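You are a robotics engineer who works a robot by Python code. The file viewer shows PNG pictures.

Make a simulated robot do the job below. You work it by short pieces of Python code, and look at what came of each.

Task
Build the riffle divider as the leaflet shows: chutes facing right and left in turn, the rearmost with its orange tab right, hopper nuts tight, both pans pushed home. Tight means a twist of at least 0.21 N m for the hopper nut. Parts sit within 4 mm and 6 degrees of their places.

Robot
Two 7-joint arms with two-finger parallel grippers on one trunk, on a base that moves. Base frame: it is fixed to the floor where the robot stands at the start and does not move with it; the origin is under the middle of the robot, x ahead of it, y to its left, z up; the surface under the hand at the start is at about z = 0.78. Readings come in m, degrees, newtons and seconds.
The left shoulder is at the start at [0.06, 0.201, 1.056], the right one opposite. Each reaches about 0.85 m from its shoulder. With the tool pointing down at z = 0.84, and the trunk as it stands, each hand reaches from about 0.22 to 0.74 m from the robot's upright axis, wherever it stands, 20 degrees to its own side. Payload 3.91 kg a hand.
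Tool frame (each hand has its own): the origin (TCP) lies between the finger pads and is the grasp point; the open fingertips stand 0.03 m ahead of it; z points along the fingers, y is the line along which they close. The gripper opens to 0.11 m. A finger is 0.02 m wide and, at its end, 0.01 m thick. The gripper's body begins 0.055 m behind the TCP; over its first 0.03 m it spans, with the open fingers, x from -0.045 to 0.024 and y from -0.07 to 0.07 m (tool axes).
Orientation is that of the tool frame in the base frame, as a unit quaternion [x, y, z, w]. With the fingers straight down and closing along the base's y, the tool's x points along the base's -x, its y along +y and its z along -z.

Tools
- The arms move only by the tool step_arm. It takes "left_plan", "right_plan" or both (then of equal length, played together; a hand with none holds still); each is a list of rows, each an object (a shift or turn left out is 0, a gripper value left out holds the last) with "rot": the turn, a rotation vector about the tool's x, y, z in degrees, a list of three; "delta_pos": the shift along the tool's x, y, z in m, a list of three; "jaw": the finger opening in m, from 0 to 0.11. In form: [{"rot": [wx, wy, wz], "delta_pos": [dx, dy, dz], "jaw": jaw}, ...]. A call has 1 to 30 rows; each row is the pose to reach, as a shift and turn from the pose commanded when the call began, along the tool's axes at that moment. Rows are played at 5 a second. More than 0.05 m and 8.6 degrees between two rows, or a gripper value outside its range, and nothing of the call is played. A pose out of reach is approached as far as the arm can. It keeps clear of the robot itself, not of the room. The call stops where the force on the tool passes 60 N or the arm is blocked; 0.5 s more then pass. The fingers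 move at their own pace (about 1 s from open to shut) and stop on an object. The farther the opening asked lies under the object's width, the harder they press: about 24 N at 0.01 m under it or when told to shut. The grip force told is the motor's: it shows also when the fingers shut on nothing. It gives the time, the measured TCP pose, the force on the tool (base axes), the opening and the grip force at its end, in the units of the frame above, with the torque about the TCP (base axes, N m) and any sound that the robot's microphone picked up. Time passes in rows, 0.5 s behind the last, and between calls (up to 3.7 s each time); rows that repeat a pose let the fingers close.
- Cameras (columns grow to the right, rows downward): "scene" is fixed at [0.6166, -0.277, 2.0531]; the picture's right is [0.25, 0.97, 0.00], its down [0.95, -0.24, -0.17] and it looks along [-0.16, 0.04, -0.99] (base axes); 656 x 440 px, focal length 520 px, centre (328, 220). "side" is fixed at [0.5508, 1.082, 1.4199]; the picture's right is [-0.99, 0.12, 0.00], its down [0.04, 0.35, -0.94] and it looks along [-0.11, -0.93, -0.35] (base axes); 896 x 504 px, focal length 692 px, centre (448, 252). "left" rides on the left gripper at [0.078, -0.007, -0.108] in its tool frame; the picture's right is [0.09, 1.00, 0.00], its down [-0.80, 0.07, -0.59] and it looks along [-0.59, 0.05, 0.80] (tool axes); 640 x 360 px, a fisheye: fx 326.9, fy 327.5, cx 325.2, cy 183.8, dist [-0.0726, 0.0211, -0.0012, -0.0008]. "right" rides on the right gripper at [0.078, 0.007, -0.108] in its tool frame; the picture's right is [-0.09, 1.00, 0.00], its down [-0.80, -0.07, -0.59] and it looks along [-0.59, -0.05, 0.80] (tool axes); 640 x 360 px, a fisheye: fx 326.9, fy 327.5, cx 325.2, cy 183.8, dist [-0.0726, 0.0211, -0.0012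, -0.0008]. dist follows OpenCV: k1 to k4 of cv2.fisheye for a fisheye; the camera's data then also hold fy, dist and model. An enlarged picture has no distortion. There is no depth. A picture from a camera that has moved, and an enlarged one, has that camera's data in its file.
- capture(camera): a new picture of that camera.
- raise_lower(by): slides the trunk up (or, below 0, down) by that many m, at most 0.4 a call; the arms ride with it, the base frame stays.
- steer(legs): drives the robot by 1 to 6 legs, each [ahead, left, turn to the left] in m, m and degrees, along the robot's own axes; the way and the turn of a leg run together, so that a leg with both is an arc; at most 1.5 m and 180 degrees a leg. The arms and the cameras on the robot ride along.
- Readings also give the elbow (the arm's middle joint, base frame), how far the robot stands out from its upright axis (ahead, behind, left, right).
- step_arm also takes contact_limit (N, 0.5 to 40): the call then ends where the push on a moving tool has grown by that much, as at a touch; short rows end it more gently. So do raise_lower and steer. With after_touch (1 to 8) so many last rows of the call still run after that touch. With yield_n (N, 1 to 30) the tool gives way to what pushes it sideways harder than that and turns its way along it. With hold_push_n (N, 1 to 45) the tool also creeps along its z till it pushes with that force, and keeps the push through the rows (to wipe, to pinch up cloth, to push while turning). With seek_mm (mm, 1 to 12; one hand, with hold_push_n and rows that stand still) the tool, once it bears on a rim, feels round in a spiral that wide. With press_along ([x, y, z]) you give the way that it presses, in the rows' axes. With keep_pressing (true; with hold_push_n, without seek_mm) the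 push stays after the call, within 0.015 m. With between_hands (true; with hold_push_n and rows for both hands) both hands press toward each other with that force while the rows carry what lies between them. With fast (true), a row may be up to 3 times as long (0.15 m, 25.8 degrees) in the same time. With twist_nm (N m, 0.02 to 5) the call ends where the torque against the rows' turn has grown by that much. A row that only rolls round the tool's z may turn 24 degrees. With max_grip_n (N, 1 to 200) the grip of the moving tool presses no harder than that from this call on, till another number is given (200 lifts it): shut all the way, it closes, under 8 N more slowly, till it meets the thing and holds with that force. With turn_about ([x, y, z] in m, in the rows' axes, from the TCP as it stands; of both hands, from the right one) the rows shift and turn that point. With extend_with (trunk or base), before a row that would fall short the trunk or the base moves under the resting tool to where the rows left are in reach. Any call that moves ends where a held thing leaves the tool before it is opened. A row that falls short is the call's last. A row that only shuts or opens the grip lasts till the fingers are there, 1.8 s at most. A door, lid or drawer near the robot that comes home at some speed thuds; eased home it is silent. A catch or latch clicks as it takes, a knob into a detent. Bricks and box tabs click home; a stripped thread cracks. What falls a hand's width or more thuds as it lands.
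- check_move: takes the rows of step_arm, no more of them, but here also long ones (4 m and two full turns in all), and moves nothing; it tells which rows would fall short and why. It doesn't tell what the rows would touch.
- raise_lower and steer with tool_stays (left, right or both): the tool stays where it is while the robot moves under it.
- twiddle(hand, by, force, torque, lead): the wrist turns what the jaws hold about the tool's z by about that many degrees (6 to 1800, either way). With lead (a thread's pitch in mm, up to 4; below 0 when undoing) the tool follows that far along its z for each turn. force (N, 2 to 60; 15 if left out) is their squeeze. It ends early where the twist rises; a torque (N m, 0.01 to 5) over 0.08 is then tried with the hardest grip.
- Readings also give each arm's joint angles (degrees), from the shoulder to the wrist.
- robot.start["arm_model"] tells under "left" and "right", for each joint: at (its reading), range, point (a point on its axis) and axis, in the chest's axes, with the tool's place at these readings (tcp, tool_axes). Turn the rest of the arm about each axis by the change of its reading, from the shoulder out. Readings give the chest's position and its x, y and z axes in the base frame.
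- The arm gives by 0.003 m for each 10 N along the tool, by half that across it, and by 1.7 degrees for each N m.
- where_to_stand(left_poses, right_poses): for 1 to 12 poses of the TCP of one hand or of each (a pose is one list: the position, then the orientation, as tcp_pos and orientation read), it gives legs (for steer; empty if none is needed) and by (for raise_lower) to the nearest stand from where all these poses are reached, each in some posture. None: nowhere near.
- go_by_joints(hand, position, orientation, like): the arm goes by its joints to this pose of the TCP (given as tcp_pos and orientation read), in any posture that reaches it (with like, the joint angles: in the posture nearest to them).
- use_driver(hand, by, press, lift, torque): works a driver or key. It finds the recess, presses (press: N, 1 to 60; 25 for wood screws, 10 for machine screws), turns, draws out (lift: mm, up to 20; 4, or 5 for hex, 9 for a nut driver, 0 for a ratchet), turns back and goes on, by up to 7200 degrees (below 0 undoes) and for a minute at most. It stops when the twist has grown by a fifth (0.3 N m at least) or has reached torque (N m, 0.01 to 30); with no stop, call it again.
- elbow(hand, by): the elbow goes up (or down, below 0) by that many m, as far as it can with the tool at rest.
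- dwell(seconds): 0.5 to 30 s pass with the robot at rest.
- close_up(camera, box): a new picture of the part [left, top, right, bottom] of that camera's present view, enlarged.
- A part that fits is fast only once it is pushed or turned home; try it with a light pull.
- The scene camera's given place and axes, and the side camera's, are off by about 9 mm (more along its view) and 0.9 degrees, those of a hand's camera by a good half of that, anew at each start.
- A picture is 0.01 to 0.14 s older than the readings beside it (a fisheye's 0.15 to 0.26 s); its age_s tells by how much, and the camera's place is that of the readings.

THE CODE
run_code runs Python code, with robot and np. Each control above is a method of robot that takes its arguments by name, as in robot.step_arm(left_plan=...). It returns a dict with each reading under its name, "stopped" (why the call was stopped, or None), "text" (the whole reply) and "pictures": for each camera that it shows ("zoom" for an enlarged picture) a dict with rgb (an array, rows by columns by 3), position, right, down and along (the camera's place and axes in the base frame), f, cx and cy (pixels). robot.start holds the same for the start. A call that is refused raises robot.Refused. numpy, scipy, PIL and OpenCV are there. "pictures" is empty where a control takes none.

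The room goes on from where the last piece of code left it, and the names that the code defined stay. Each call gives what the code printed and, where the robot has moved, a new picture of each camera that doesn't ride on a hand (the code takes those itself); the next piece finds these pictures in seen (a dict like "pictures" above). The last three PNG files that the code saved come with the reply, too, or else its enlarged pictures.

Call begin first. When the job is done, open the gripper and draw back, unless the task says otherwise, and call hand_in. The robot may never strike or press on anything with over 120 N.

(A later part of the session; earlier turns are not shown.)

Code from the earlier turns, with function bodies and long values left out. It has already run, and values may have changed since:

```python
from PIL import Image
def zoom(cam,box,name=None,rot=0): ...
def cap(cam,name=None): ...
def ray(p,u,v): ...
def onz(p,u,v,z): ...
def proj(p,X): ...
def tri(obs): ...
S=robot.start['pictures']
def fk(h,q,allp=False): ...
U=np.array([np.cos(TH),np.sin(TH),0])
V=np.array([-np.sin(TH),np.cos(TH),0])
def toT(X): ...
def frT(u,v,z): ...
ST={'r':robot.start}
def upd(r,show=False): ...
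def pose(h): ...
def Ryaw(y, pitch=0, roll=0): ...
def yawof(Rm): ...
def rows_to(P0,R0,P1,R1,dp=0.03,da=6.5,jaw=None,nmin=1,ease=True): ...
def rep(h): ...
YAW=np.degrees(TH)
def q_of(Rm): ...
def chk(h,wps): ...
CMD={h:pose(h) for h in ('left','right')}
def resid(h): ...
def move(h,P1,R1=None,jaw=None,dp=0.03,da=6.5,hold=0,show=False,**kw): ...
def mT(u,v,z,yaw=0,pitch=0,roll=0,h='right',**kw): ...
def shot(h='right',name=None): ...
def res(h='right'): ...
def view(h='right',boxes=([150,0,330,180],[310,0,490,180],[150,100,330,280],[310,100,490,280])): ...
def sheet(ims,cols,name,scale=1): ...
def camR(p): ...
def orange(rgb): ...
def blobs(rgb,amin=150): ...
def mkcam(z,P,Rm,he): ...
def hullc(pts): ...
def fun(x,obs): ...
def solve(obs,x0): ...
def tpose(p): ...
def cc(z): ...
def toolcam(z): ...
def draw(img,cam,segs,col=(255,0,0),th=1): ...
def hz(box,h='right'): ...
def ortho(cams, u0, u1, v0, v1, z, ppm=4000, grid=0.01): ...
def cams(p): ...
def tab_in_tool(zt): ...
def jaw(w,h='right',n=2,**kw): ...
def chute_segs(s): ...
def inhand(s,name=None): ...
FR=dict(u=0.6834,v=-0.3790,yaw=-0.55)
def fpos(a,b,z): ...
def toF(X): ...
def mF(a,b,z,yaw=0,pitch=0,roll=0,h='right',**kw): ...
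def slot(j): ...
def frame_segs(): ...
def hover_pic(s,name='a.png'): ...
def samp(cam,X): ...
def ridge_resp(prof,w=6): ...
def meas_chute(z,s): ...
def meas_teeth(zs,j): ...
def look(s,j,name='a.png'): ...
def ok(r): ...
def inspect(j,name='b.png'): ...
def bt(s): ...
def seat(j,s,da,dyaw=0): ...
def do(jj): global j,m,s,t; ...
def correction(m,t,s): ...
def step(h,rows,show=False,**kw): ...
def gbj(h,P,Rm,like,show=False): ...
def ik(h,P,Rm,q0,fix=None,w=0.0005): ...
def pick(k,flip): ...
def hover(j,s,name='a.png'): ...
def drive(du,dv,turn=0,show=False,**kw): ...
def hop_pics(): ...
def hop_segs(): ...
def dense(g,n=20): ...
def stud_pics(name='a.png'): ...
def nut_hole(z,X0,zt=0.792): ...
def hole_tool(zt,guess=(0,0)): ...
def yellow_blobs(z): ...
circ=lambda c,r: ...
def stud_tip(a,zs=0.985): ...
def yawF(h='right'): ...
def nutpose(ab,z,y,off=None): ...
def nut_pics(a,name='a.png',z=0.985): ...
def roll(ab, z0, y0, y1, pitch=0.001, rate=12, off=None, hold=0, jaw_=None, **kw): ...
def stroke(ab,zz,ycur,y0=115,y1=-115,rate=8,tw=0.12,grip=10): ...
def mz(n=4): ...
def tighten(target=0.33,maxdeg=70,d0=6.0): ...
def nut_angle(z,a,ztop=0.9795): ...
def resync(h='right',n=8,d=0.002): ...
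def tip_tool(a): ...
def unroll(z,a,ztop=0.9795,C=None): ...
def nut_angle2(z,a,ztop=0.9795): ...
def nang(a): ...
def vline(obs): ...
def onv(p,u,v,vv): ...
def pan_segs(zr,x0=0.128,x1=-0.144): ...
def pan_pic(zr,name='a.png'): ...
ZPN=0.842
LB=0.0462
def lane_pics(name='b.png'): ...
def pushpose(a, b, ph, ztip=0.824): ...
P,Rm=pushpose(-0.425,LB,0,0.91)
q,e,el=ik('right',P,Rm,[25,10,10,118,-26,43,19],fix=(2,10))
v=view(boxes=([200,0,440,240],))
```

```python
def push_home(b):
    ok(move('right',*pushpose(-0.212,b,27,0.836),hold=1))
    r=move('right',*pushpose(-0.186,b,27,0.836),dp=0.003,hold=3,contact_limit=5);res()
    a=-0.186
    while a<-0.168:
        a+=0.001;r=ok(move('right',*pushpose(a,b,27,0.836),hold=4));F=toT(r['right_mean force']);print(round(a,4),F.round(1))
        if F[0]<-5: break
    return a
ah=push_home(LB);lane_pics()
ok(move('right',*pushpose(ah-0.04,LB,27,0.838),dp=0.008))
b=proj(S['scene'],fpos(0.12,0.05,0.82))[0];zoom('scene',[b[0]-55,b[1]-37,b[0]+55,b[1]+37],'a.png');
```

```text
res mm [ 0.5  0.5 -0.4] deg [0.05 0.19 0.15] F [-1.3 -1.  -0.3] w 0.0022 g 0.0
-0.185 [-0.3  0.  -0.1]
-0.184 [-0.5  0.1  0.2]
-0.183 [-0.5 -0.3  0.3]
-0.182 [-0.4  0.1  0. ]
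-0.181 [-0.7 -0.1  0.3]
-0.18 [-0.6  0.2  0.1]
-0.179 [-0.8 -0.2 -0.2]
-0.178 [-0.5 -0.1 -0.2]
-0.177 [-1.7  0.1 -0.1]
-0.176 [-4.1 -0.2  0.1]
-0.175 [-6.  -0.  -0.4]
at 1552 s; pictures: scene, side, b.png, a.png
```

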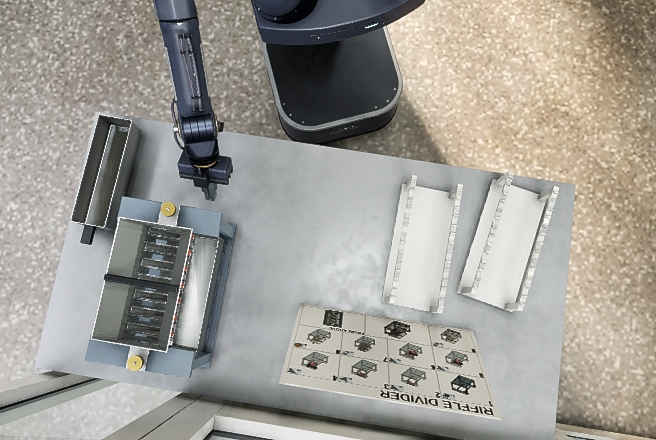

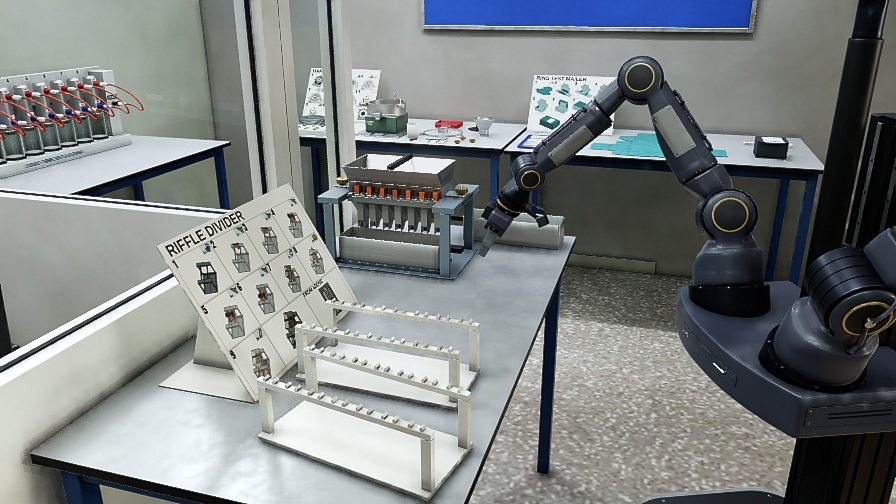

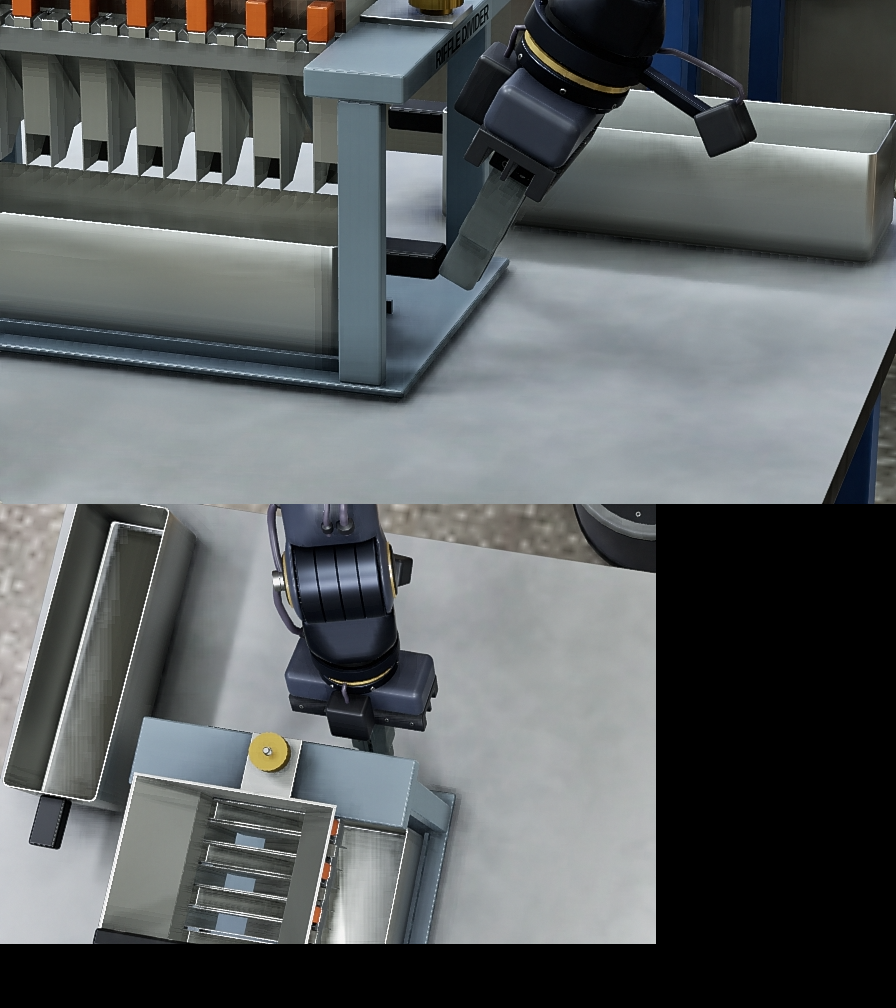

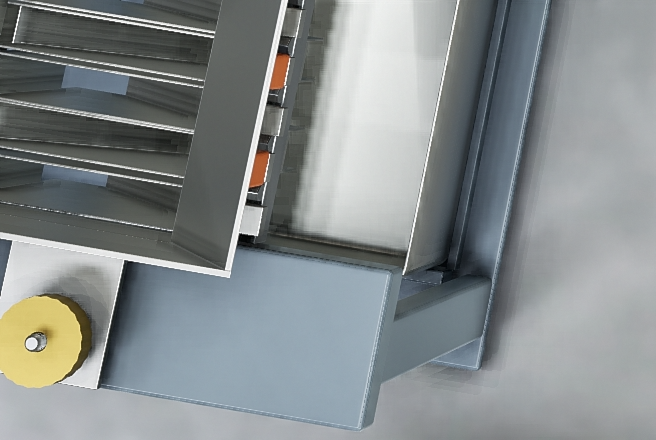

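```python
print(rep('right'))
view()
```

```text
right T [ 0.4464 -0.3303  0.8603] yaw -23.81 z [ 0.4526 -0.0029 -0.8917] F [ 0.3  0.1 -0.1] M [ 0.01 -0.02  0.01] w 0.0022 g 0.1 q [19.2, 28.1, -6.4, 96.7, -34.1, 22.7, 23.4] chest z 0.9868
None
at 1552 s; pictures: 1557_zoom.png, 1558_zoom.png, 1559_zoom.png
```

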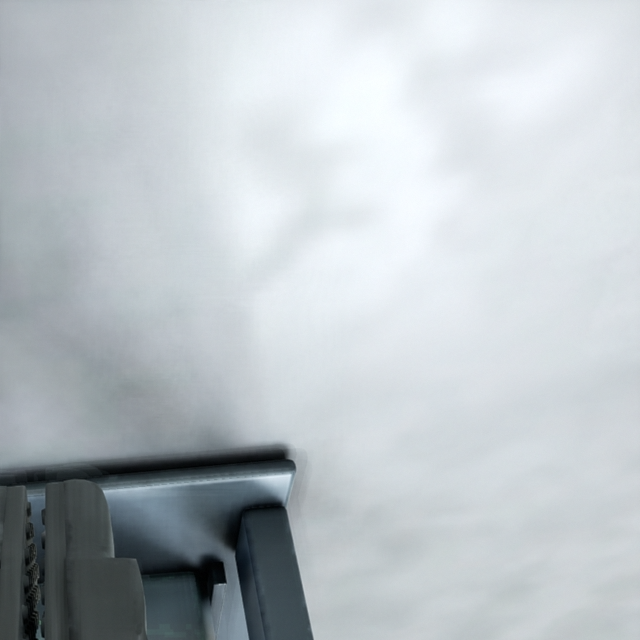

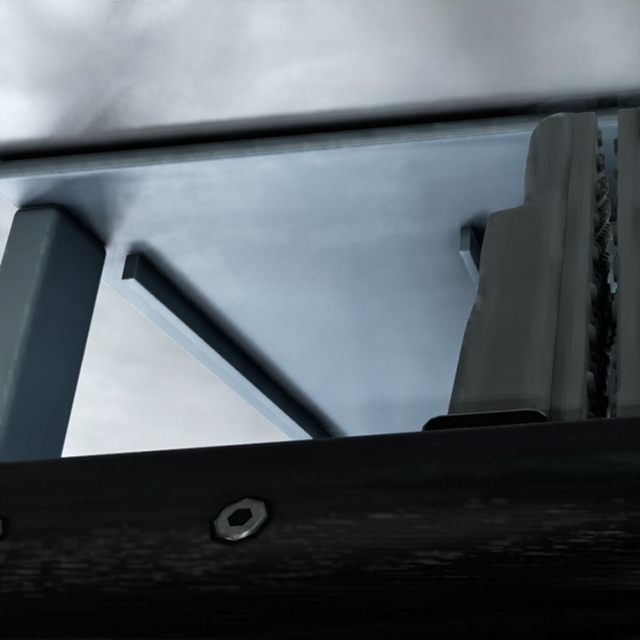

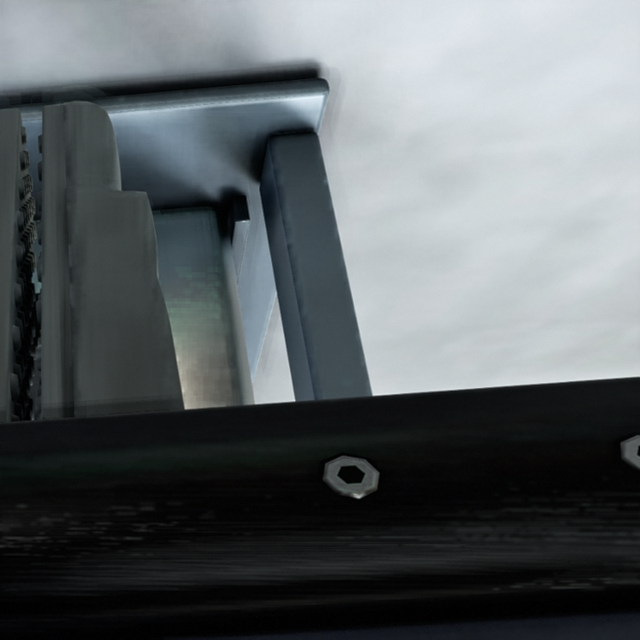

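```python
ok(move('right',*pushpose(-0.28,LB,27,0.86),hold=1))
ok(mT(0.34,-0.38,0.95,0,hold=1)); rep('right')
W=lambda u,v,z,y:(frT(u,v,z),Ryaw(YAW+y))
print(chk('right',[W(0.34,-0.45,0.96,-60),W(0.36,-0.52,0.96,-120),W(0.40,-0.599,0.95,-181.5),W(0.445,-0.599,0.90,-181.5),W(0.445,-0.599,0.842,-181.5),W(0.445,-0.599,0.865,-181.5),W(0.31,-0.59,0.865,-181.5),W(0.305,-0.5,0.865,-135),W(0.305,-0.43,0.865,-90),W(0.305,-0.43,0.865,-45),W(0.305,-0.43,0.865,0),W(0.345,-0.42,0.85,0),W(0.447,-0.423,0.85,0)]))
print(ST['r']['text'])
```

```text
right T [ 0.3409 -0.3803  0.9493] yaw -23.07 z [ 0.0024 -0.0016 -1.    ] F [0.7 0.5 0.7] M [ 0.01  0.02 -0.01] w 0.0022 g 0.1 q [22.8, 14.8, -3.7, 91.4, -18.7, 65.7, 3.5] chest z 0.9868
right hand would fall short: row 3, 4, 5, 6, 7 (row 3: joint 7 at its end (1 is at the shoulder); short by 0.003 m and 10.0 degrees; another posture of the arm reaches the last pose; with extend_with the robot looks for a place from which the rows are in reach)
time: 1555.6
left_tcp_pos: [-0.1256, 0.4783, 1.0496]
left_orientation: [-0.573, 0.82, 0.003, -0.002]
left_wrist_force: [0.0, 0.0, 0.3]
left_torque: [0.01, -0.01, 0.03]
left_width: 0.1099
left_grip_force: 0.0
left_joint angles: [-8.4, -32.9, -44.0, 99.6, -39.2, 92.0, 30.9]
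left_elbow: [-0.3698, 0.2822, 1.2443]
right_tcp_pos: [0.1635, -0.4838, 0.9493]
right_orientation: [0.2, 0.98, -0.001, 0.001]
right_wrist_force: [0.8, 0.2, 0.7]
right_torque: [0.02, 0.01, -0.01]
right_width: 0.0022
right_grip_force: 0.1
right_joint angles: [22.8, 14.8, -3.7, 91.4, -18.7, 65.7, 3.5]
right_elbow: [-0.1058, -0.3862, 1.2834]
right joints allow a turn about the tool's z of: [230.0, -180.0]
trunk travel left (down, up): [-0.431, 0.159]
robot x, y, heading: [-0.244, -0.0401, 0.3]
stands out: [0.457, 0.287, 0.572, 0.502]
chest position: [-0.2457, -0.0416, 0.9868]
chest axes: [[1.0, 0.0021, -0.0005], [-0.0021, 1.0, -0.0001], [0.0005, 0.0001, 1.0]]
at 1556 s; pictures: scene, side
```

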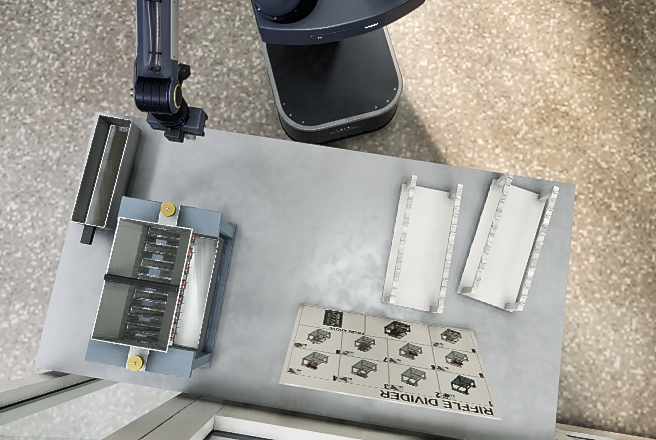

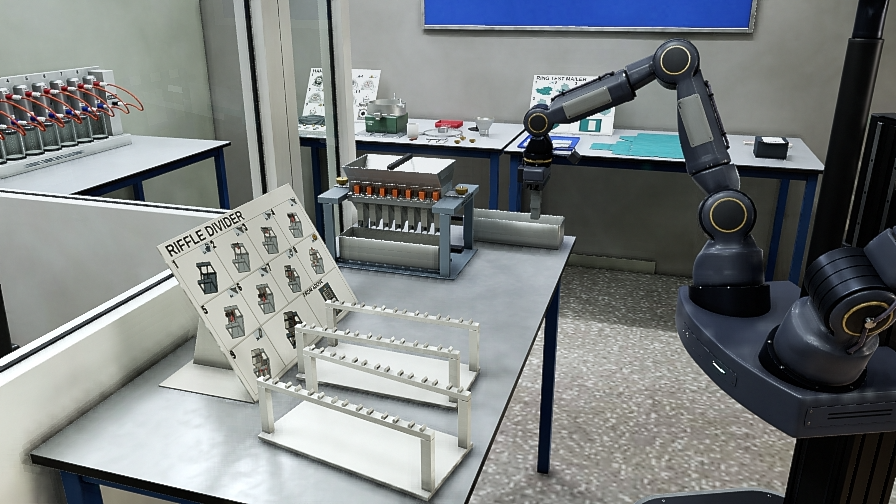

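```python
print([ (j['range']) for j in robot.start['arm_model']['right']['joints']] if 'joints' in robot.start['arm_model']['right'] else robot.start['arm_model']['right'])
print(chk('right',[W(0.34,-0.45,0.96,60),W(0.36,-0.52,0.96,120),W(0.40,-0.599,0.95,178.5),W(0.445,-0.599,0.90,178.5),W(0.445,-0.599,0.842,178.5),W(0.445,-0.599,0.865,178.5),W(0.31,-0.59,0.865,178.5),W(0.305,-0.5,0.865,135),W(0.305,-0.43,0.865,90),W(0.305,-0.43,0.865,45),W(0.305,-0.43,0.865,0),W(0.345,-0.42,0.85,0),W(0.447,-0.423,0.85,0)]))
q0=ST['r']['right_joint angles']
for y in [-60,-120,-181.5]:
    print(y, ik('right',*W(0.445,-0.599,0.842,y),q0))
for y in [60,120,178.5]:
    print(y, ik('right',*W(0.445,-0.599,0.842,y),q0))
```

```text
{'at': [27.77, -6.46, 3.46, 90.46, -17.82, 87.56, -24.86], 'range': [[-129.0, 129.0], [-84.0, 118.0], [-147.0, 147.0], [2.0, 152.0], [-164.0, 164.0], [-115.0, 115.0], [-172.0, 172.0]], 'point': [[0.0588, -0.1452, -0.1507], [0.0586, -0.2002, 0.0005], [0.0484, -0.2297, 0.097], [0.0245, -0.2984, 0.3222], [0.115, -0.3403, 0.3181], [0.3074, -0.4295, 0.3095], [0.3075, -0.4296, 0.2395]], 'axis': [[0.0012, 0.3419, -0.9398], [0.4655, 0.8315, 0.3031], [-0.1008, -0.2904, 0.9516], [0.4116, 0.8586, 0.3057], [0.9065, -0.4202, -0.0406], [0.4205, 0.9073, -0.0002], [0.0018, -0.001, -1.0]], 'slides': [False, False, False, False, False, False, False], 'tcp': [0.3077, -0.4297, 0.1045], 'tool_axes': [[-1.0, 0.0001, -0.0018], [0.0001, 1.0, -0.001], [0.0018, -0.001, -1.0]]}
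right hand would fall short: row 3, 4, 5, 6, 7 (row 3: joint 7 at its end (1 is at the shoulder); short by 0.012 m and 8.0 degrees; another posture of the arm reaches the last pose; with extend_with the robot looks for a place from which the rows are in reach)
-60 (array([47.0878, 48.4464, -9.2216, 42.4151, -5.4411, 73.658 , 31.8637]), np.float64(8.551657602404964e-07), array([-0.014 , -0.4921,  1.1349]))
-120 (array([ 43.8788,  49.0182, -18.0335,  42.441 ,   1.9634,  73.5643,  89.0677]), np.float64(9.024075873597387e-07), array([-0.0023, -0.4833,  1.1354]))
-181.5 (array([  77.8409,   64.7729,   87.3134,   55.8111,  -89.9934,   91.3952, -172.    ]), np.float64(0.017037460957640384), array([-0.1216, -0.5718,  1.0205]))
60 (array([ 53.3814,  48.3899,   7.7308,  42.4087, -19.4702,  74.7621, -82.9437]), np.float64(1.0384342210335629e-06), array([-0.0355, -0.5088,  1.1291]))
120 (array([  56.2105,   48.8119,   15.4507,   42.4354,  -25.8216,   75.6519, -140.6985]), np.float64(1.2402638048985188e-06), array([-0.0447, -0.5162,  1.1244]))
178.5 (array([  77.8409,   64.7729,   87.3133,   55.8111,  -89.9934,   91.3952, -172.    ]), np.float64(0.01703746094685645), array([-0.1216, -0.5718,  1.0205]))
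at 1556 s; pictures: scene, side
```

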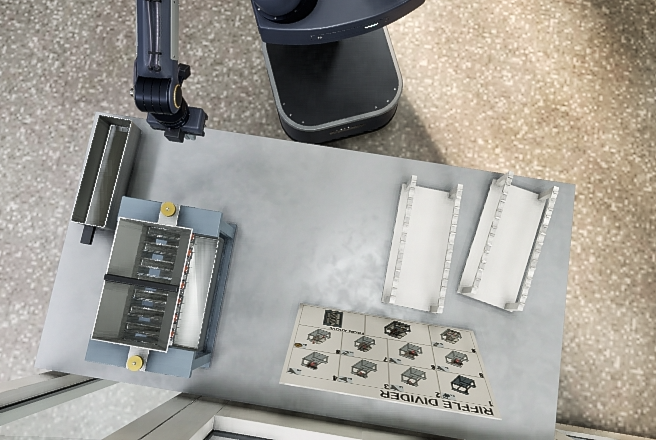

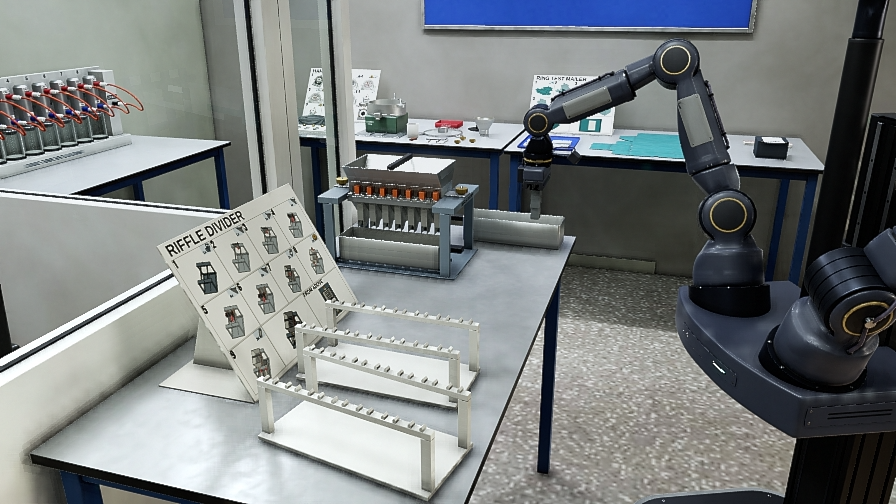

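```python
def chk2(wps):
    P0,R0=CMD['right'];y0=yawof(R0)-YAW
    rows=[{'rot':[0,0,float(-(y-y0))],'delta_pos':(R0.T@(frT(u,v,z)-P0)).tolist()} for u,v,z,y in wps]
    return robot.check_move(right_plan=rows)['text']
wps=[(0.34,-0.45,0.96,-60),(0.36,-0.52,0.96,-120),(0.38,-0.56,0.96,-160),(0.40,-0.599,0.95,-181.5),(0.445,-0.599,0.90,-181.5),(0.445,-0.599,0.842,-181.5),(0.445,-0.599,0.865,-181.5),(0.31,-0.59,0.865,-181.5),(0.305,-0.5,0.865,-135),(0.305,-0.43,0.865,-90),(0.305,-0.43,0.865,-45),(0.305,-0.43,0.865,0),(0.345,-0.42,0.85,0),(0.447,-0.423,0.85,0)]
print(yawof(CMD['right'][1]))
print(chk2(wps))
q=ST['r']['right_joint angles']
for w in wps:
    q,e,el=ik('right',*W(*w),q);print(w,q.round(0),round(e,4),toT(el).round(2))
```

```text
-23.200000000000003
every row is in reach
(0.34, -0.45, 0.96, -60) [ 24.  15. -14.  85. -13.  68.  50.] 0.0 [ 0.06 -0.4   1.28]
(0.36, -0.52, 0.96, -120) [ 26.  22. -25.  73.  -4.  72.  96.] 0.0 [ 0.09 -0.4   1.26]
(0.38, -0.56, 0.96, -160) [ 29.  29. -32.  62.   3.  76. 128.] 0.0 [ 0.12 -0.4   1.24]
(0.4, -0.599, 0.95, -181.5) [ 35.  36. -34.  50.   9.  81. 145.] 0.0 [ 0.15 -0.41  1.21]
(0.445, -0.599, 0.9, -181.5) [ 39.  47. -32.  38.  12.  82. 147.] 0.0 [ 0.19 -0.42  1.15]
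(0.445, -0.599, 0.842, -181.5) [ 39.  51. -31.  42.  13.  74. 146.] 0.0 [ 0.2  -0.43  1.13]
(0.445, -0.599, 0.865, -181.5) [ 39.  49. -31.  41.  13.  77. 147.] 0.0 [ 0.2  -0.43  1.14]
(0.31, -0.59, 0.865, -181.5) [ 34.  28. -34.  82.   7.  57. 139.] 0.0 [ 0.12 -0.41  1.24]
(0.305, -0.5, 0.865, -135) [ 28.  21. -25.  95.  -5.  51. 111.] 0.0 [ 0.08 -0.4   1.27]
(0.305, -0.43, 0.865, -90) [ 25.  18. -16. 101. -14.  49.  82.] 0.0 [ 0.07 -0.4   1.27]
(0.305, -0.43, 0.865, -45) [ 31.  18.  -8. 101. -17.  50.  40.] 0.0 [ 0.07 -0.41  1.27]
(0.305, -0.43, 0.865, 0) [ 37.  18.  -0. 101. -20.  50.  -3.] 0.0 [ 0.06 -0.42  1.27]
(0.345, -0.42, 0.85, 0) [ 35.  25.  -0.  94. -21.  52.  -1.] 0.0 [ 0.1  -0.42  1.25]
(0.447, -0.423, 0.85, 0) [ 34.  39.   1.  67. -19.  64.  -3.] 0.0 [ 0.17 -0.41  1.19]
at 1556 s; pictures: scene, side
```

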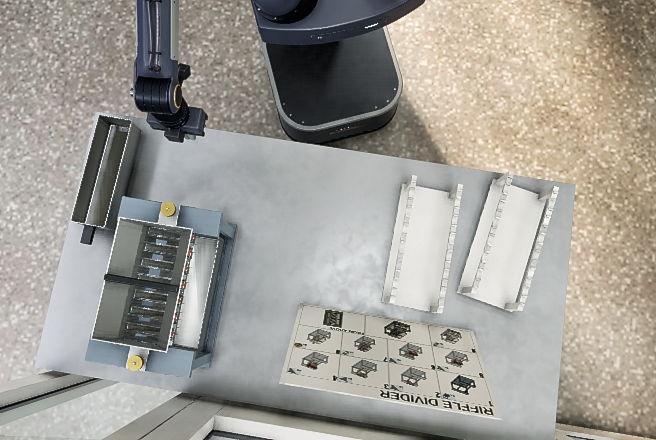

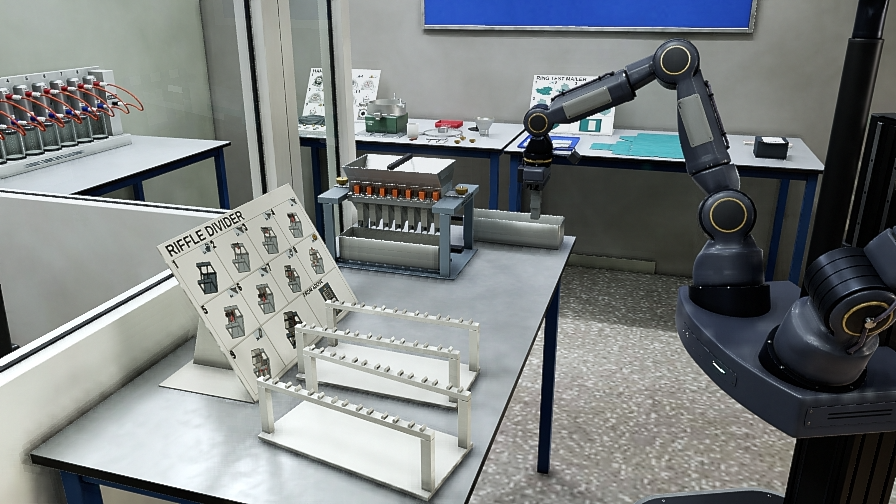

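```python
ok(mT(0.33,-0.45,0.96,-60,jaw=0.098))
ok(mT(0.33,-0.53,0.96,-120))
ok(mT(0.34,-0.599,0.96,-181.5))
ok(mT(0.445,-0.5992,0.93,-181.5,contact_limit=6))
ok(mT(0.445,-0.5992,0.895,-181.5,hold=2,contact_limit=6))
rep('right');res()
im=pan_pic(0.895-0.848)
```

```text
right T [ 0.4447 -0.5991  0.8951] yaw 155.29 z [-0.002  -0.0004 -1.    ] F [ 0.  -0.3  0.6] M [0.   0.02 0.03] w 0.098 g 0.0 q [38.7, 46.4, -30.1, 40.0, 10.7, 80.3, 147.4] chest z 0.9861
res mm [-0.3  0.1  0.1] deg [-0.02  0.11 -0.01] F [ 0.  -0.3  0.6] w 0.098 g 0.0
at 1571 s; pictures: scene, side, a.png
```

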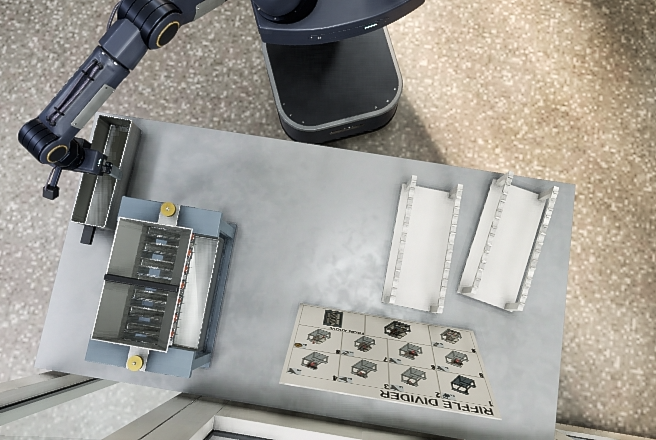

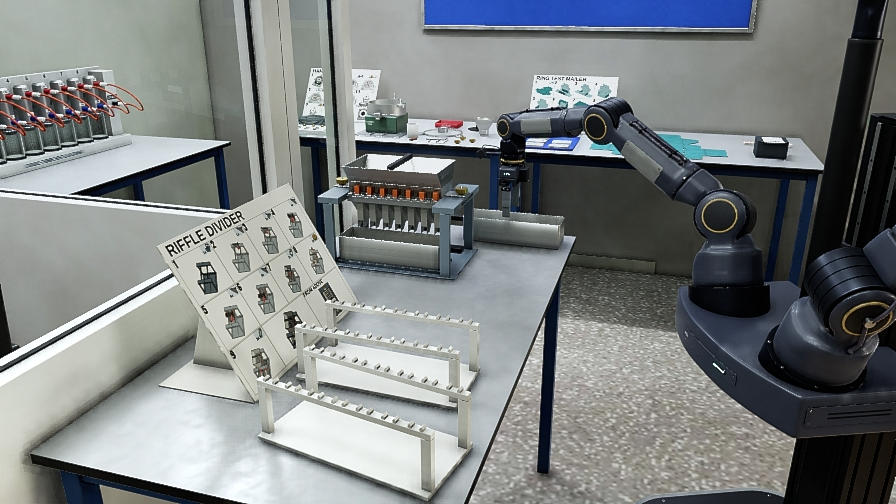

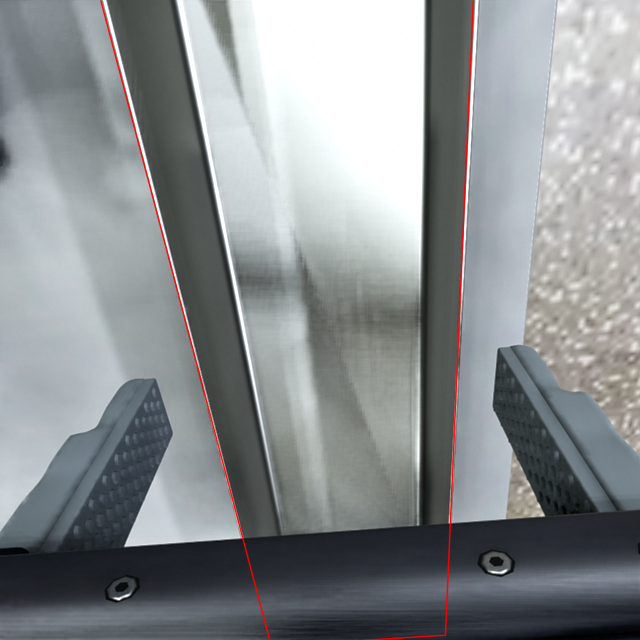

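```python
ok(mT(0.445,-0.5992,ZPN,-181.5,dp=0.005,hold=1,contact_limit=4));res()
r=jaw(0.0,n=4,max_grip_n=200);res()
r=ok(mT(0.445,-0.5992,ZPN+0.02,-181.5,dp=0.005,hold=4));res();print(toT(r['right_mean force']),toT(r['right_torque']))
pan_pic(-0.006,'a.png')
b=proj(S['scene'],frT(0.45,-0.58,0.85))[0];c=zoom('scene',[max(0,b[0]-90),b[1]-90,b[0]+90,b[1]+90],'b.png')
```

```text
res mm [ 0.1 -1.1 -0.7] deg [-0.02  0.11 -0.01] F [-0.3 -0.7  0.4] w 0.098 g 0.1
res mm [ 0.  -0.7 -0.4] deg [-0.04  0.23 -0.01] F [ 0.3 -0.6 -0.9] w 0.0839 g 24.1
res mm [ 0.5 -0.5  0.7] deg [-0.06  0.34 -0.01] F [-0.   0.9 -3.1] w 0.0839 g 24.1
[-0.2258  0.0446 -2.47  ] [-0.0131  0.0053  0.06  ]
at 1578 s; pictures: scene, side, a.png, b.png
```

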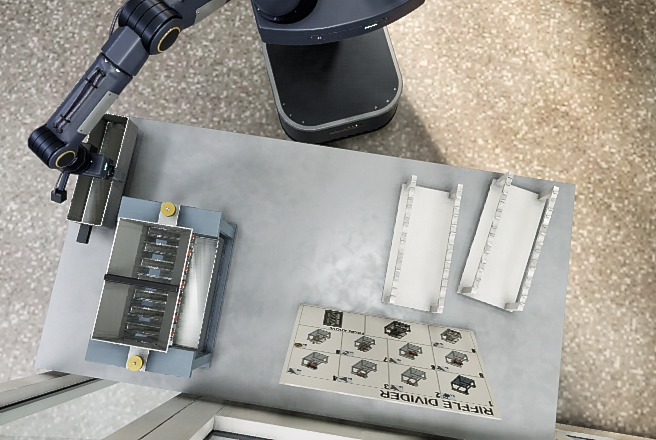

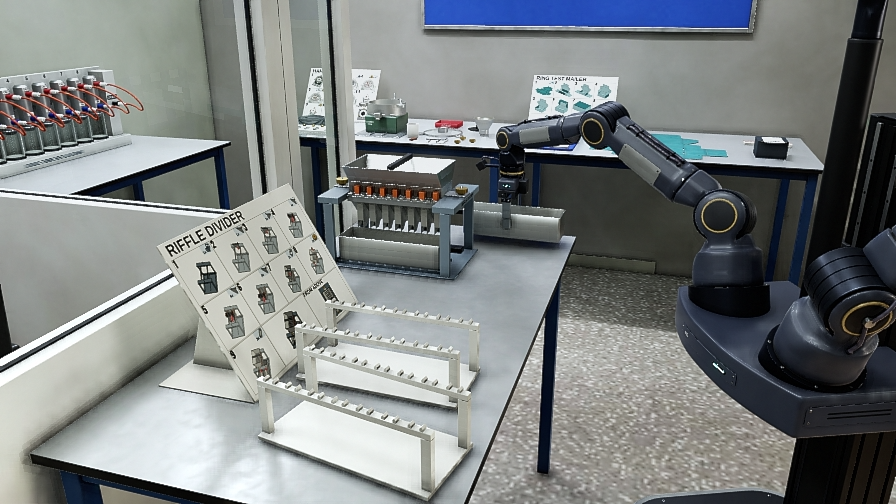

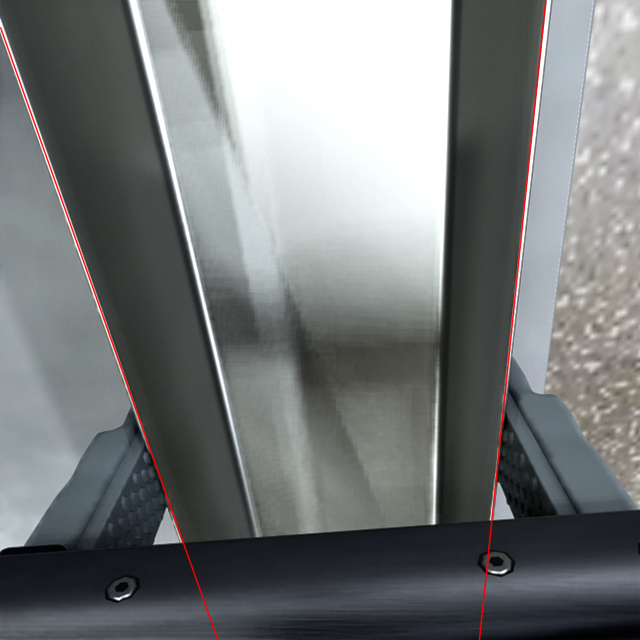

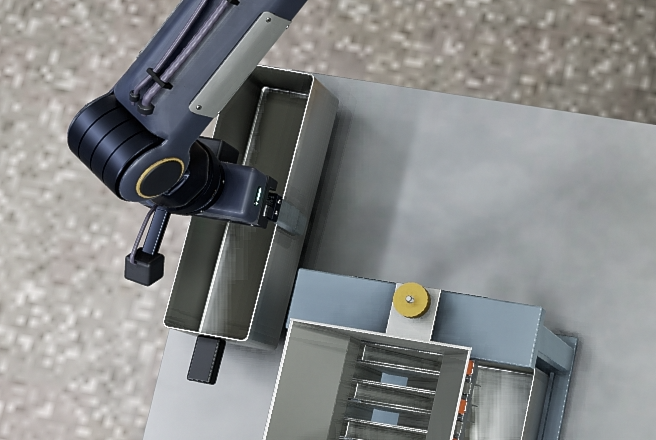

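```python
Z=ZPN+0.03
ok(mT(0.29,-0.5952,Z,-181.5,dp=0.015,da=4))
ok(mT(0.29,-0.50,Z,-135,dp=0.015,da=4))
ok(mT(0.29,-0.44,Z,-90,dp=0.015,da=4,hold=1));res();rep('right')
```

```text
STOPPED: stopped in row 14 (right hand): the force on the tool passed its limit at 64 N (the readings are from after the stop); the commanded pose is now the measured one
Traceback (most recent call last):
  File "code91", line 2, in <module>
    ok(mT(0.29,-0.5952,Z,-181.5,dp=0.015,da=4))
    ~~^^^^^^^^^^^^^^^^^^^^^^^^^^^^^^^^^^^^^^^^^
  File "code24", line 3, in ok
    if r.get('stopped'): raise RuntimeError('stopped: '+str(r['stopped']))
                         ^^^^^^^^^^^^^^^^^^^^^^^^^^^^^^^^^^^^^^^^^^^^^^^^^
RuntimeError: stopped: stopped in row 14 (right hand): the force on the tool passed its limit at 64 N (the readings are from after the stop); the commanded pose is now the measured one
at 1582 s; hardest force stop 64 N; pictures: scene, side
```

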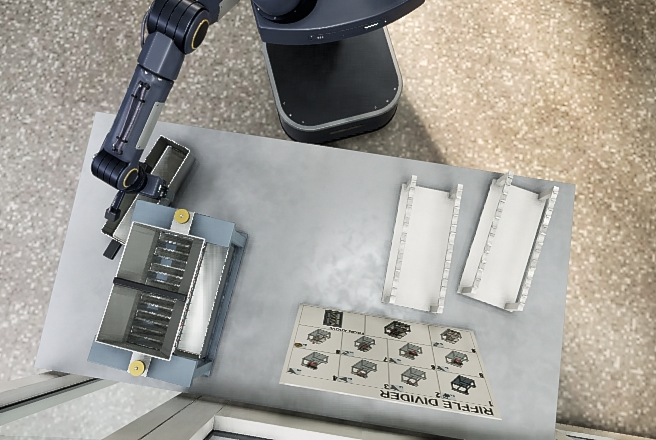

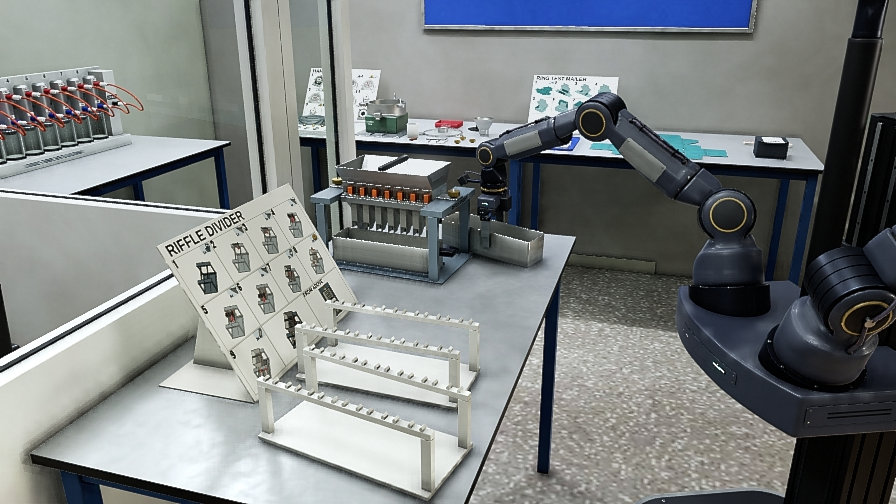

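```python
Z=np.array([0.,0.,1.])
print(U,V,Z)
rep('right')
print(toF(pose('right')[0]))
b_=proj(S['scene'],frT(0.60,-0.43,0.88))[0];c_=zoom('scene',[max(0,b_[0]-150),b_[1]-140,b_[0]+150,b_[1]+140],'a.png')
b_=proj(S['side'],frT(0.58,-0.40,0.88))[0];a_=zoom('side',[b_[0]-130,b_[1]-75,b_[0]+130,b_[1]+75],'b.png')
p_=robot.capture(camera='right');Image.fromarray(p_['pictures']['right']['rgb']).save('c.png')
```

```text
[ 0.9191 -0.3939  0.    ] [0.3939 0.9191 0.    ] [0. 0. 1.]
right T [ 0.4662 -0.479   0.8473] yaw 149.15 z [-0.0131 -0.022  -0.9997] F [ 0.6 -5.8  1.6] M [ 0.21  0.01 -0.37] w 0.0895 g 24.7 q [22.9, 46.9, -32.1, 56.0, 7.4, 67.8, 165.7] chest z 0.9873
[-0.2162 -0.1021  0.8473]
at 1582 s; pictures: a.png, b.png, c.png
```

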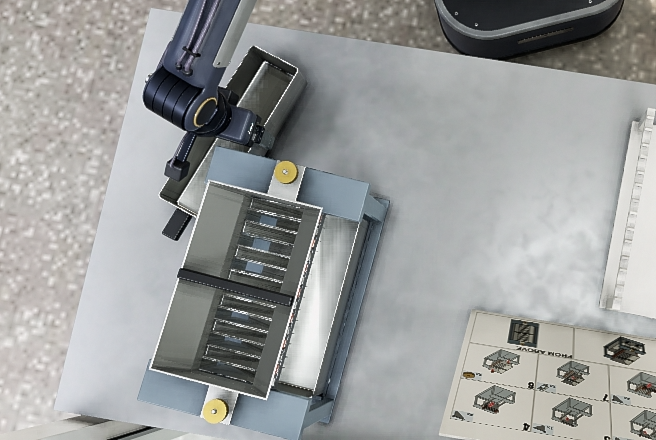

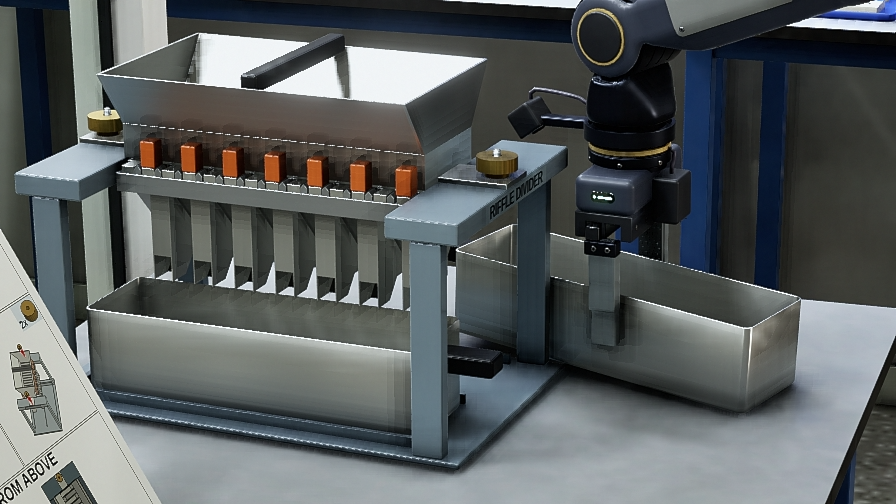

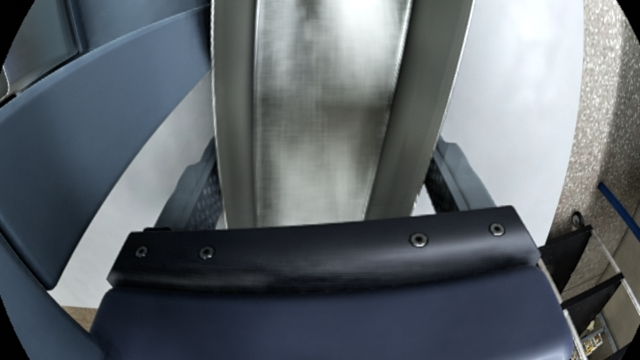

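```python
assert np.shape(Z)==(3,)
P_,R_=CMD['right']
tgt=P_+frT(-0.006,-0.03,0.003);print(toT(P_),toT(tgt))
r=move('right',tgt,R_,dp=0.003,hold=3,contact_limit=8);res();rep('right')
b_=proj(S['side'],frT(0.52,-0.46,0.86))[0];a_=zoom('side',[b_[0]-110,b_[1]-62,b_[0]+110,b_[1]+62],'b.png')
p_=robot.capture(camera='right');Image.fromarray(p_['pictures']['right']['rgb']).save('c.png')
```

```text
[ 0.4662 -0.479   0.8473] [ 0.4602 -0.509   0.8503]
res mm [-1.  -0.6 -1.1] deg [-0.07  0.58  0.83] F [ 0.2  0.3 -2.4] w 0.0861 g 22.3
right T [ 0.4592 -0.5096  0.8492] yaw 150.00 z [-0.0229 -0.0235 -0.9995] F [ 0.2  0.3 -2.4] M [ 0.02  0.06 -0.03] w 0.0861 g 22.3 q [26.5, 46.9, -31.9, 53.7, 7.8, 69.5, 161.8] chest z 0.9873
at 1585 s; pictures: scene, side, b.png, c.png
```

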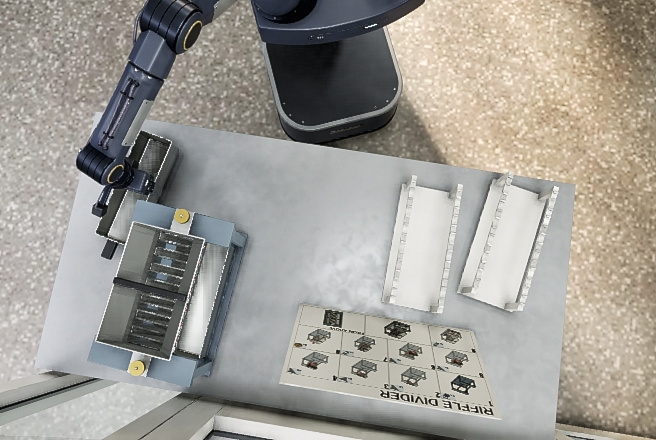

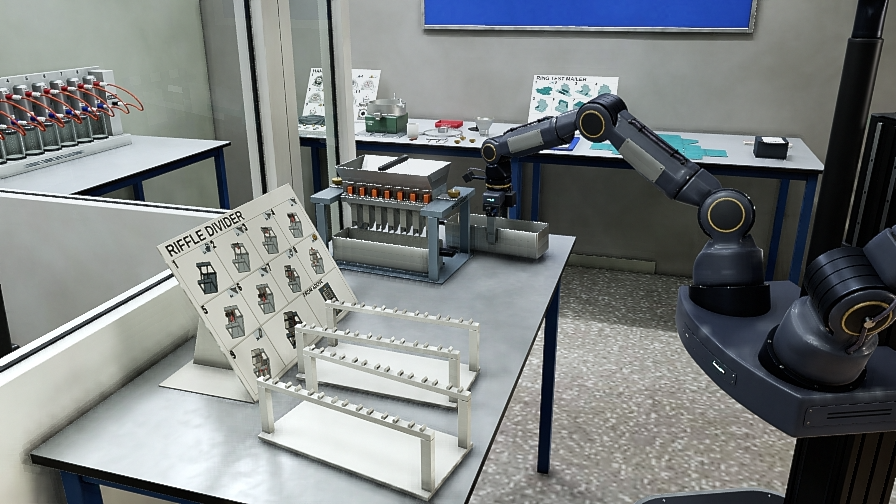

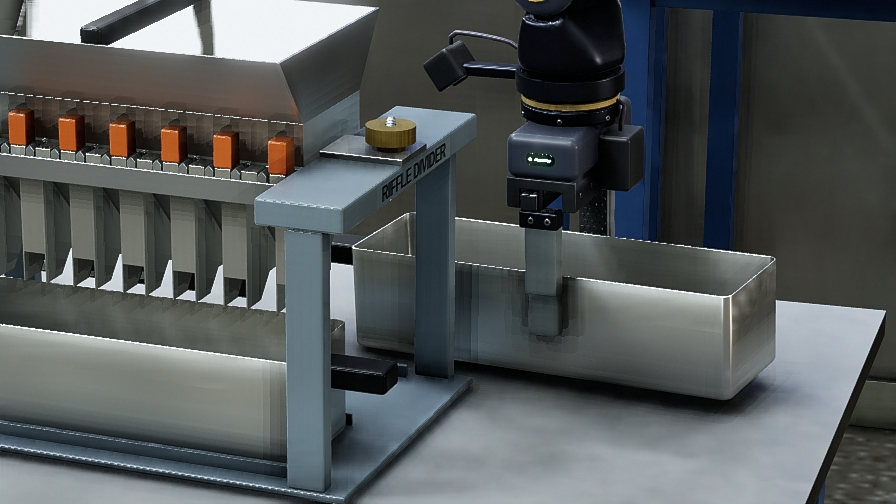

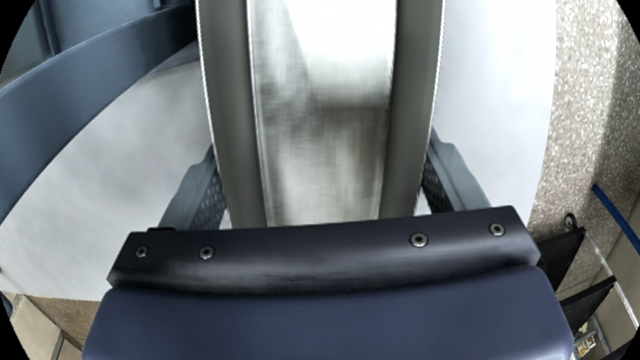

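```python
P_,R_=CMD['right']
ok(move('right',P_+frT(-0.015,-0.035,0.010),R_,dp=0.004,hold=1,contact_limit=6));res()
ok(mT(0.43,-0.57,ZPN+0.025,-185,dp=0.005,da=2,hold=1,contact_limit=6));res()
r=jaw(0.0,n=4,max_grip_n=200);res();rep('right')
pan_pic(-0.006,'a.png')
b_=proj(S['side'],frT(0.46,-0.55,0.86))[0];a_=zoom('side',[b_[0]-110,b_[1]-62,b_[0]+110,b_[1]+62],'b.png')
```

```text
res mm [-0.1 -1.5 -0.1] deg [-0.07  0.58  0.83] F [ 0.4 -0.6 -2.5] w 0.086 g 22.2
res mm [-0.3 -1.1 -1.8] deg [-0.43  0.51  1.02] F [ 0.1  0.1 -2.7] w 0.086 g 22.6
res mm [-0.3 -1.1 -2. ] deg [-0.43  0.51  1.02] F [ 0.2  0.4 -2.3] w 0.086 g 22.1
right T [ 0.4297 -0.5711  0.865 ] yaw 152.82 z [-0.0089 -0.0076 -0.9999] F [ 0.2  0.4 -2.3] M [-0.02  0.04  0.  ] w 0.086 g 22.1 q [33.5, 43.4, -31.0, 53.4, 8.9, 71.1, 151.4] chest z 0.9873
at 1591 s; pictures: scene, side, a.png, b.png
```

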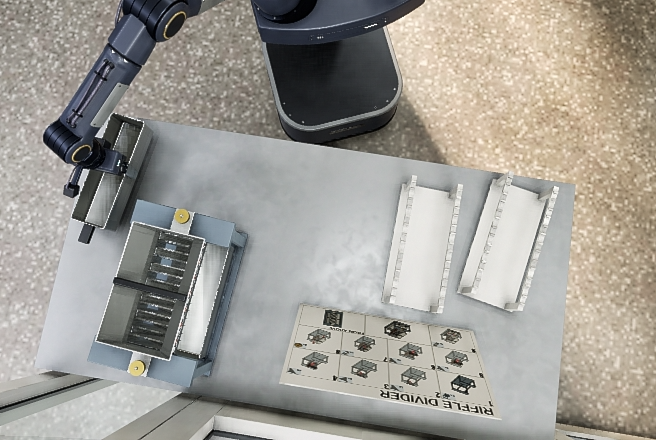

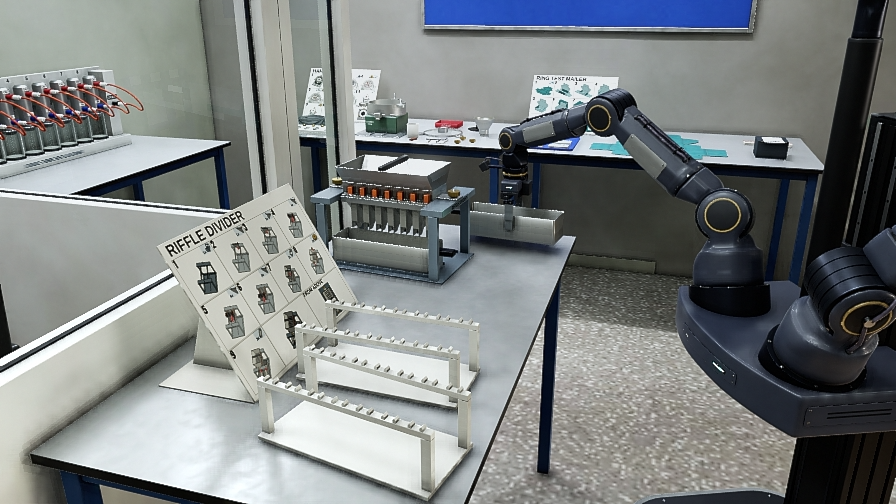

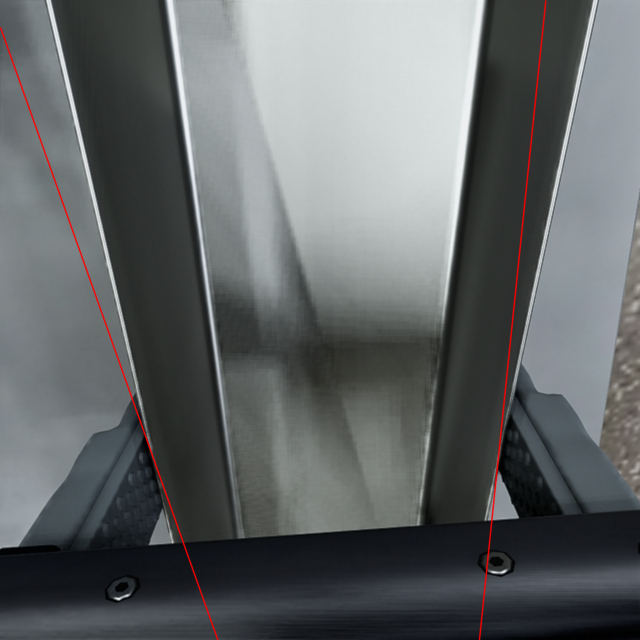

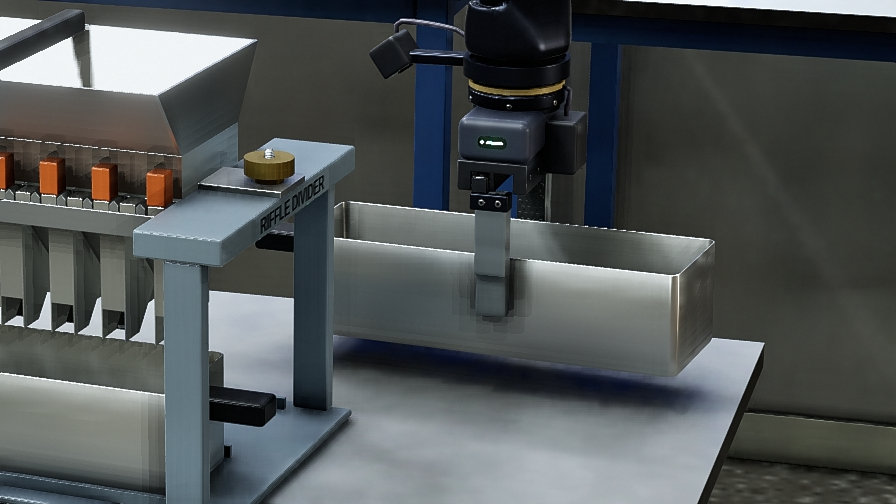

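```python
resync(n=6)
ok(mT(0.445,-0.585,ZPN+0.02,-175.5,dp=0.005,da=2,hold=1,contact_limit=6));res()
zz=ZPN+0.010
ok(mT(0.445,-0.585,zz,-175.5,dp=0.003,hold=1,contact_limit=4))
while zz>ZPN-0.008:
    zz-=0.0015
    r=ok(mT(0.445,-0.585,zz,-175.5,hold=4));F_=toT(r['right_mean force']);print(round(zz,4),F_.round(1),toT(r['right_torque']).round(2))
    if F_[2]>-0.6: break
b_=proj(S['side'],frT(0.46,-0.55,0.84))[0];a_=zoom('side',[b_[0]-110,b_[1]-62,b_[0]+110,b_[1]+62],'b.png')
```

```text
resync [ 0.73 -1.57  0.2  -0.48  0.48  1.02] [0.7  0.48 0.92 0.08 0.05 0.  ]
res mm [-0.4 -0.4 -1.1] deg [ 0.17 -0.2  -0.06] F [-0.3  0.5 -2.2] w 0.086 g 22.5
0.8505 [ 0.1  0.  -2.4] [-0.06  0.04 -0.03]
0.849 [-0.1 -0.1 -2.6] [0.03 0.03 0.  ]
0.8475 [-0.1 -0.  -2.4] [0.01 0.04 0.  ]
0.846 [-0.1 -0.1 -2.2] [0.   0.02 0.02]
0.8445 [ 0.   0.1 -2.2] [-0.02  0.04 -0.03]
0.843 [ 0.  -0.1 -1.6] [ 0.03 -0.02 -0.01]
0.8415 [-0.3  0.1 -1.6] [-0.06 -0.06 -0.06]
0.84 [0.4 0.3 0.8] [-0.1   0.   -0.06]
at 1607 s; pictures: scene, side, b.png
```

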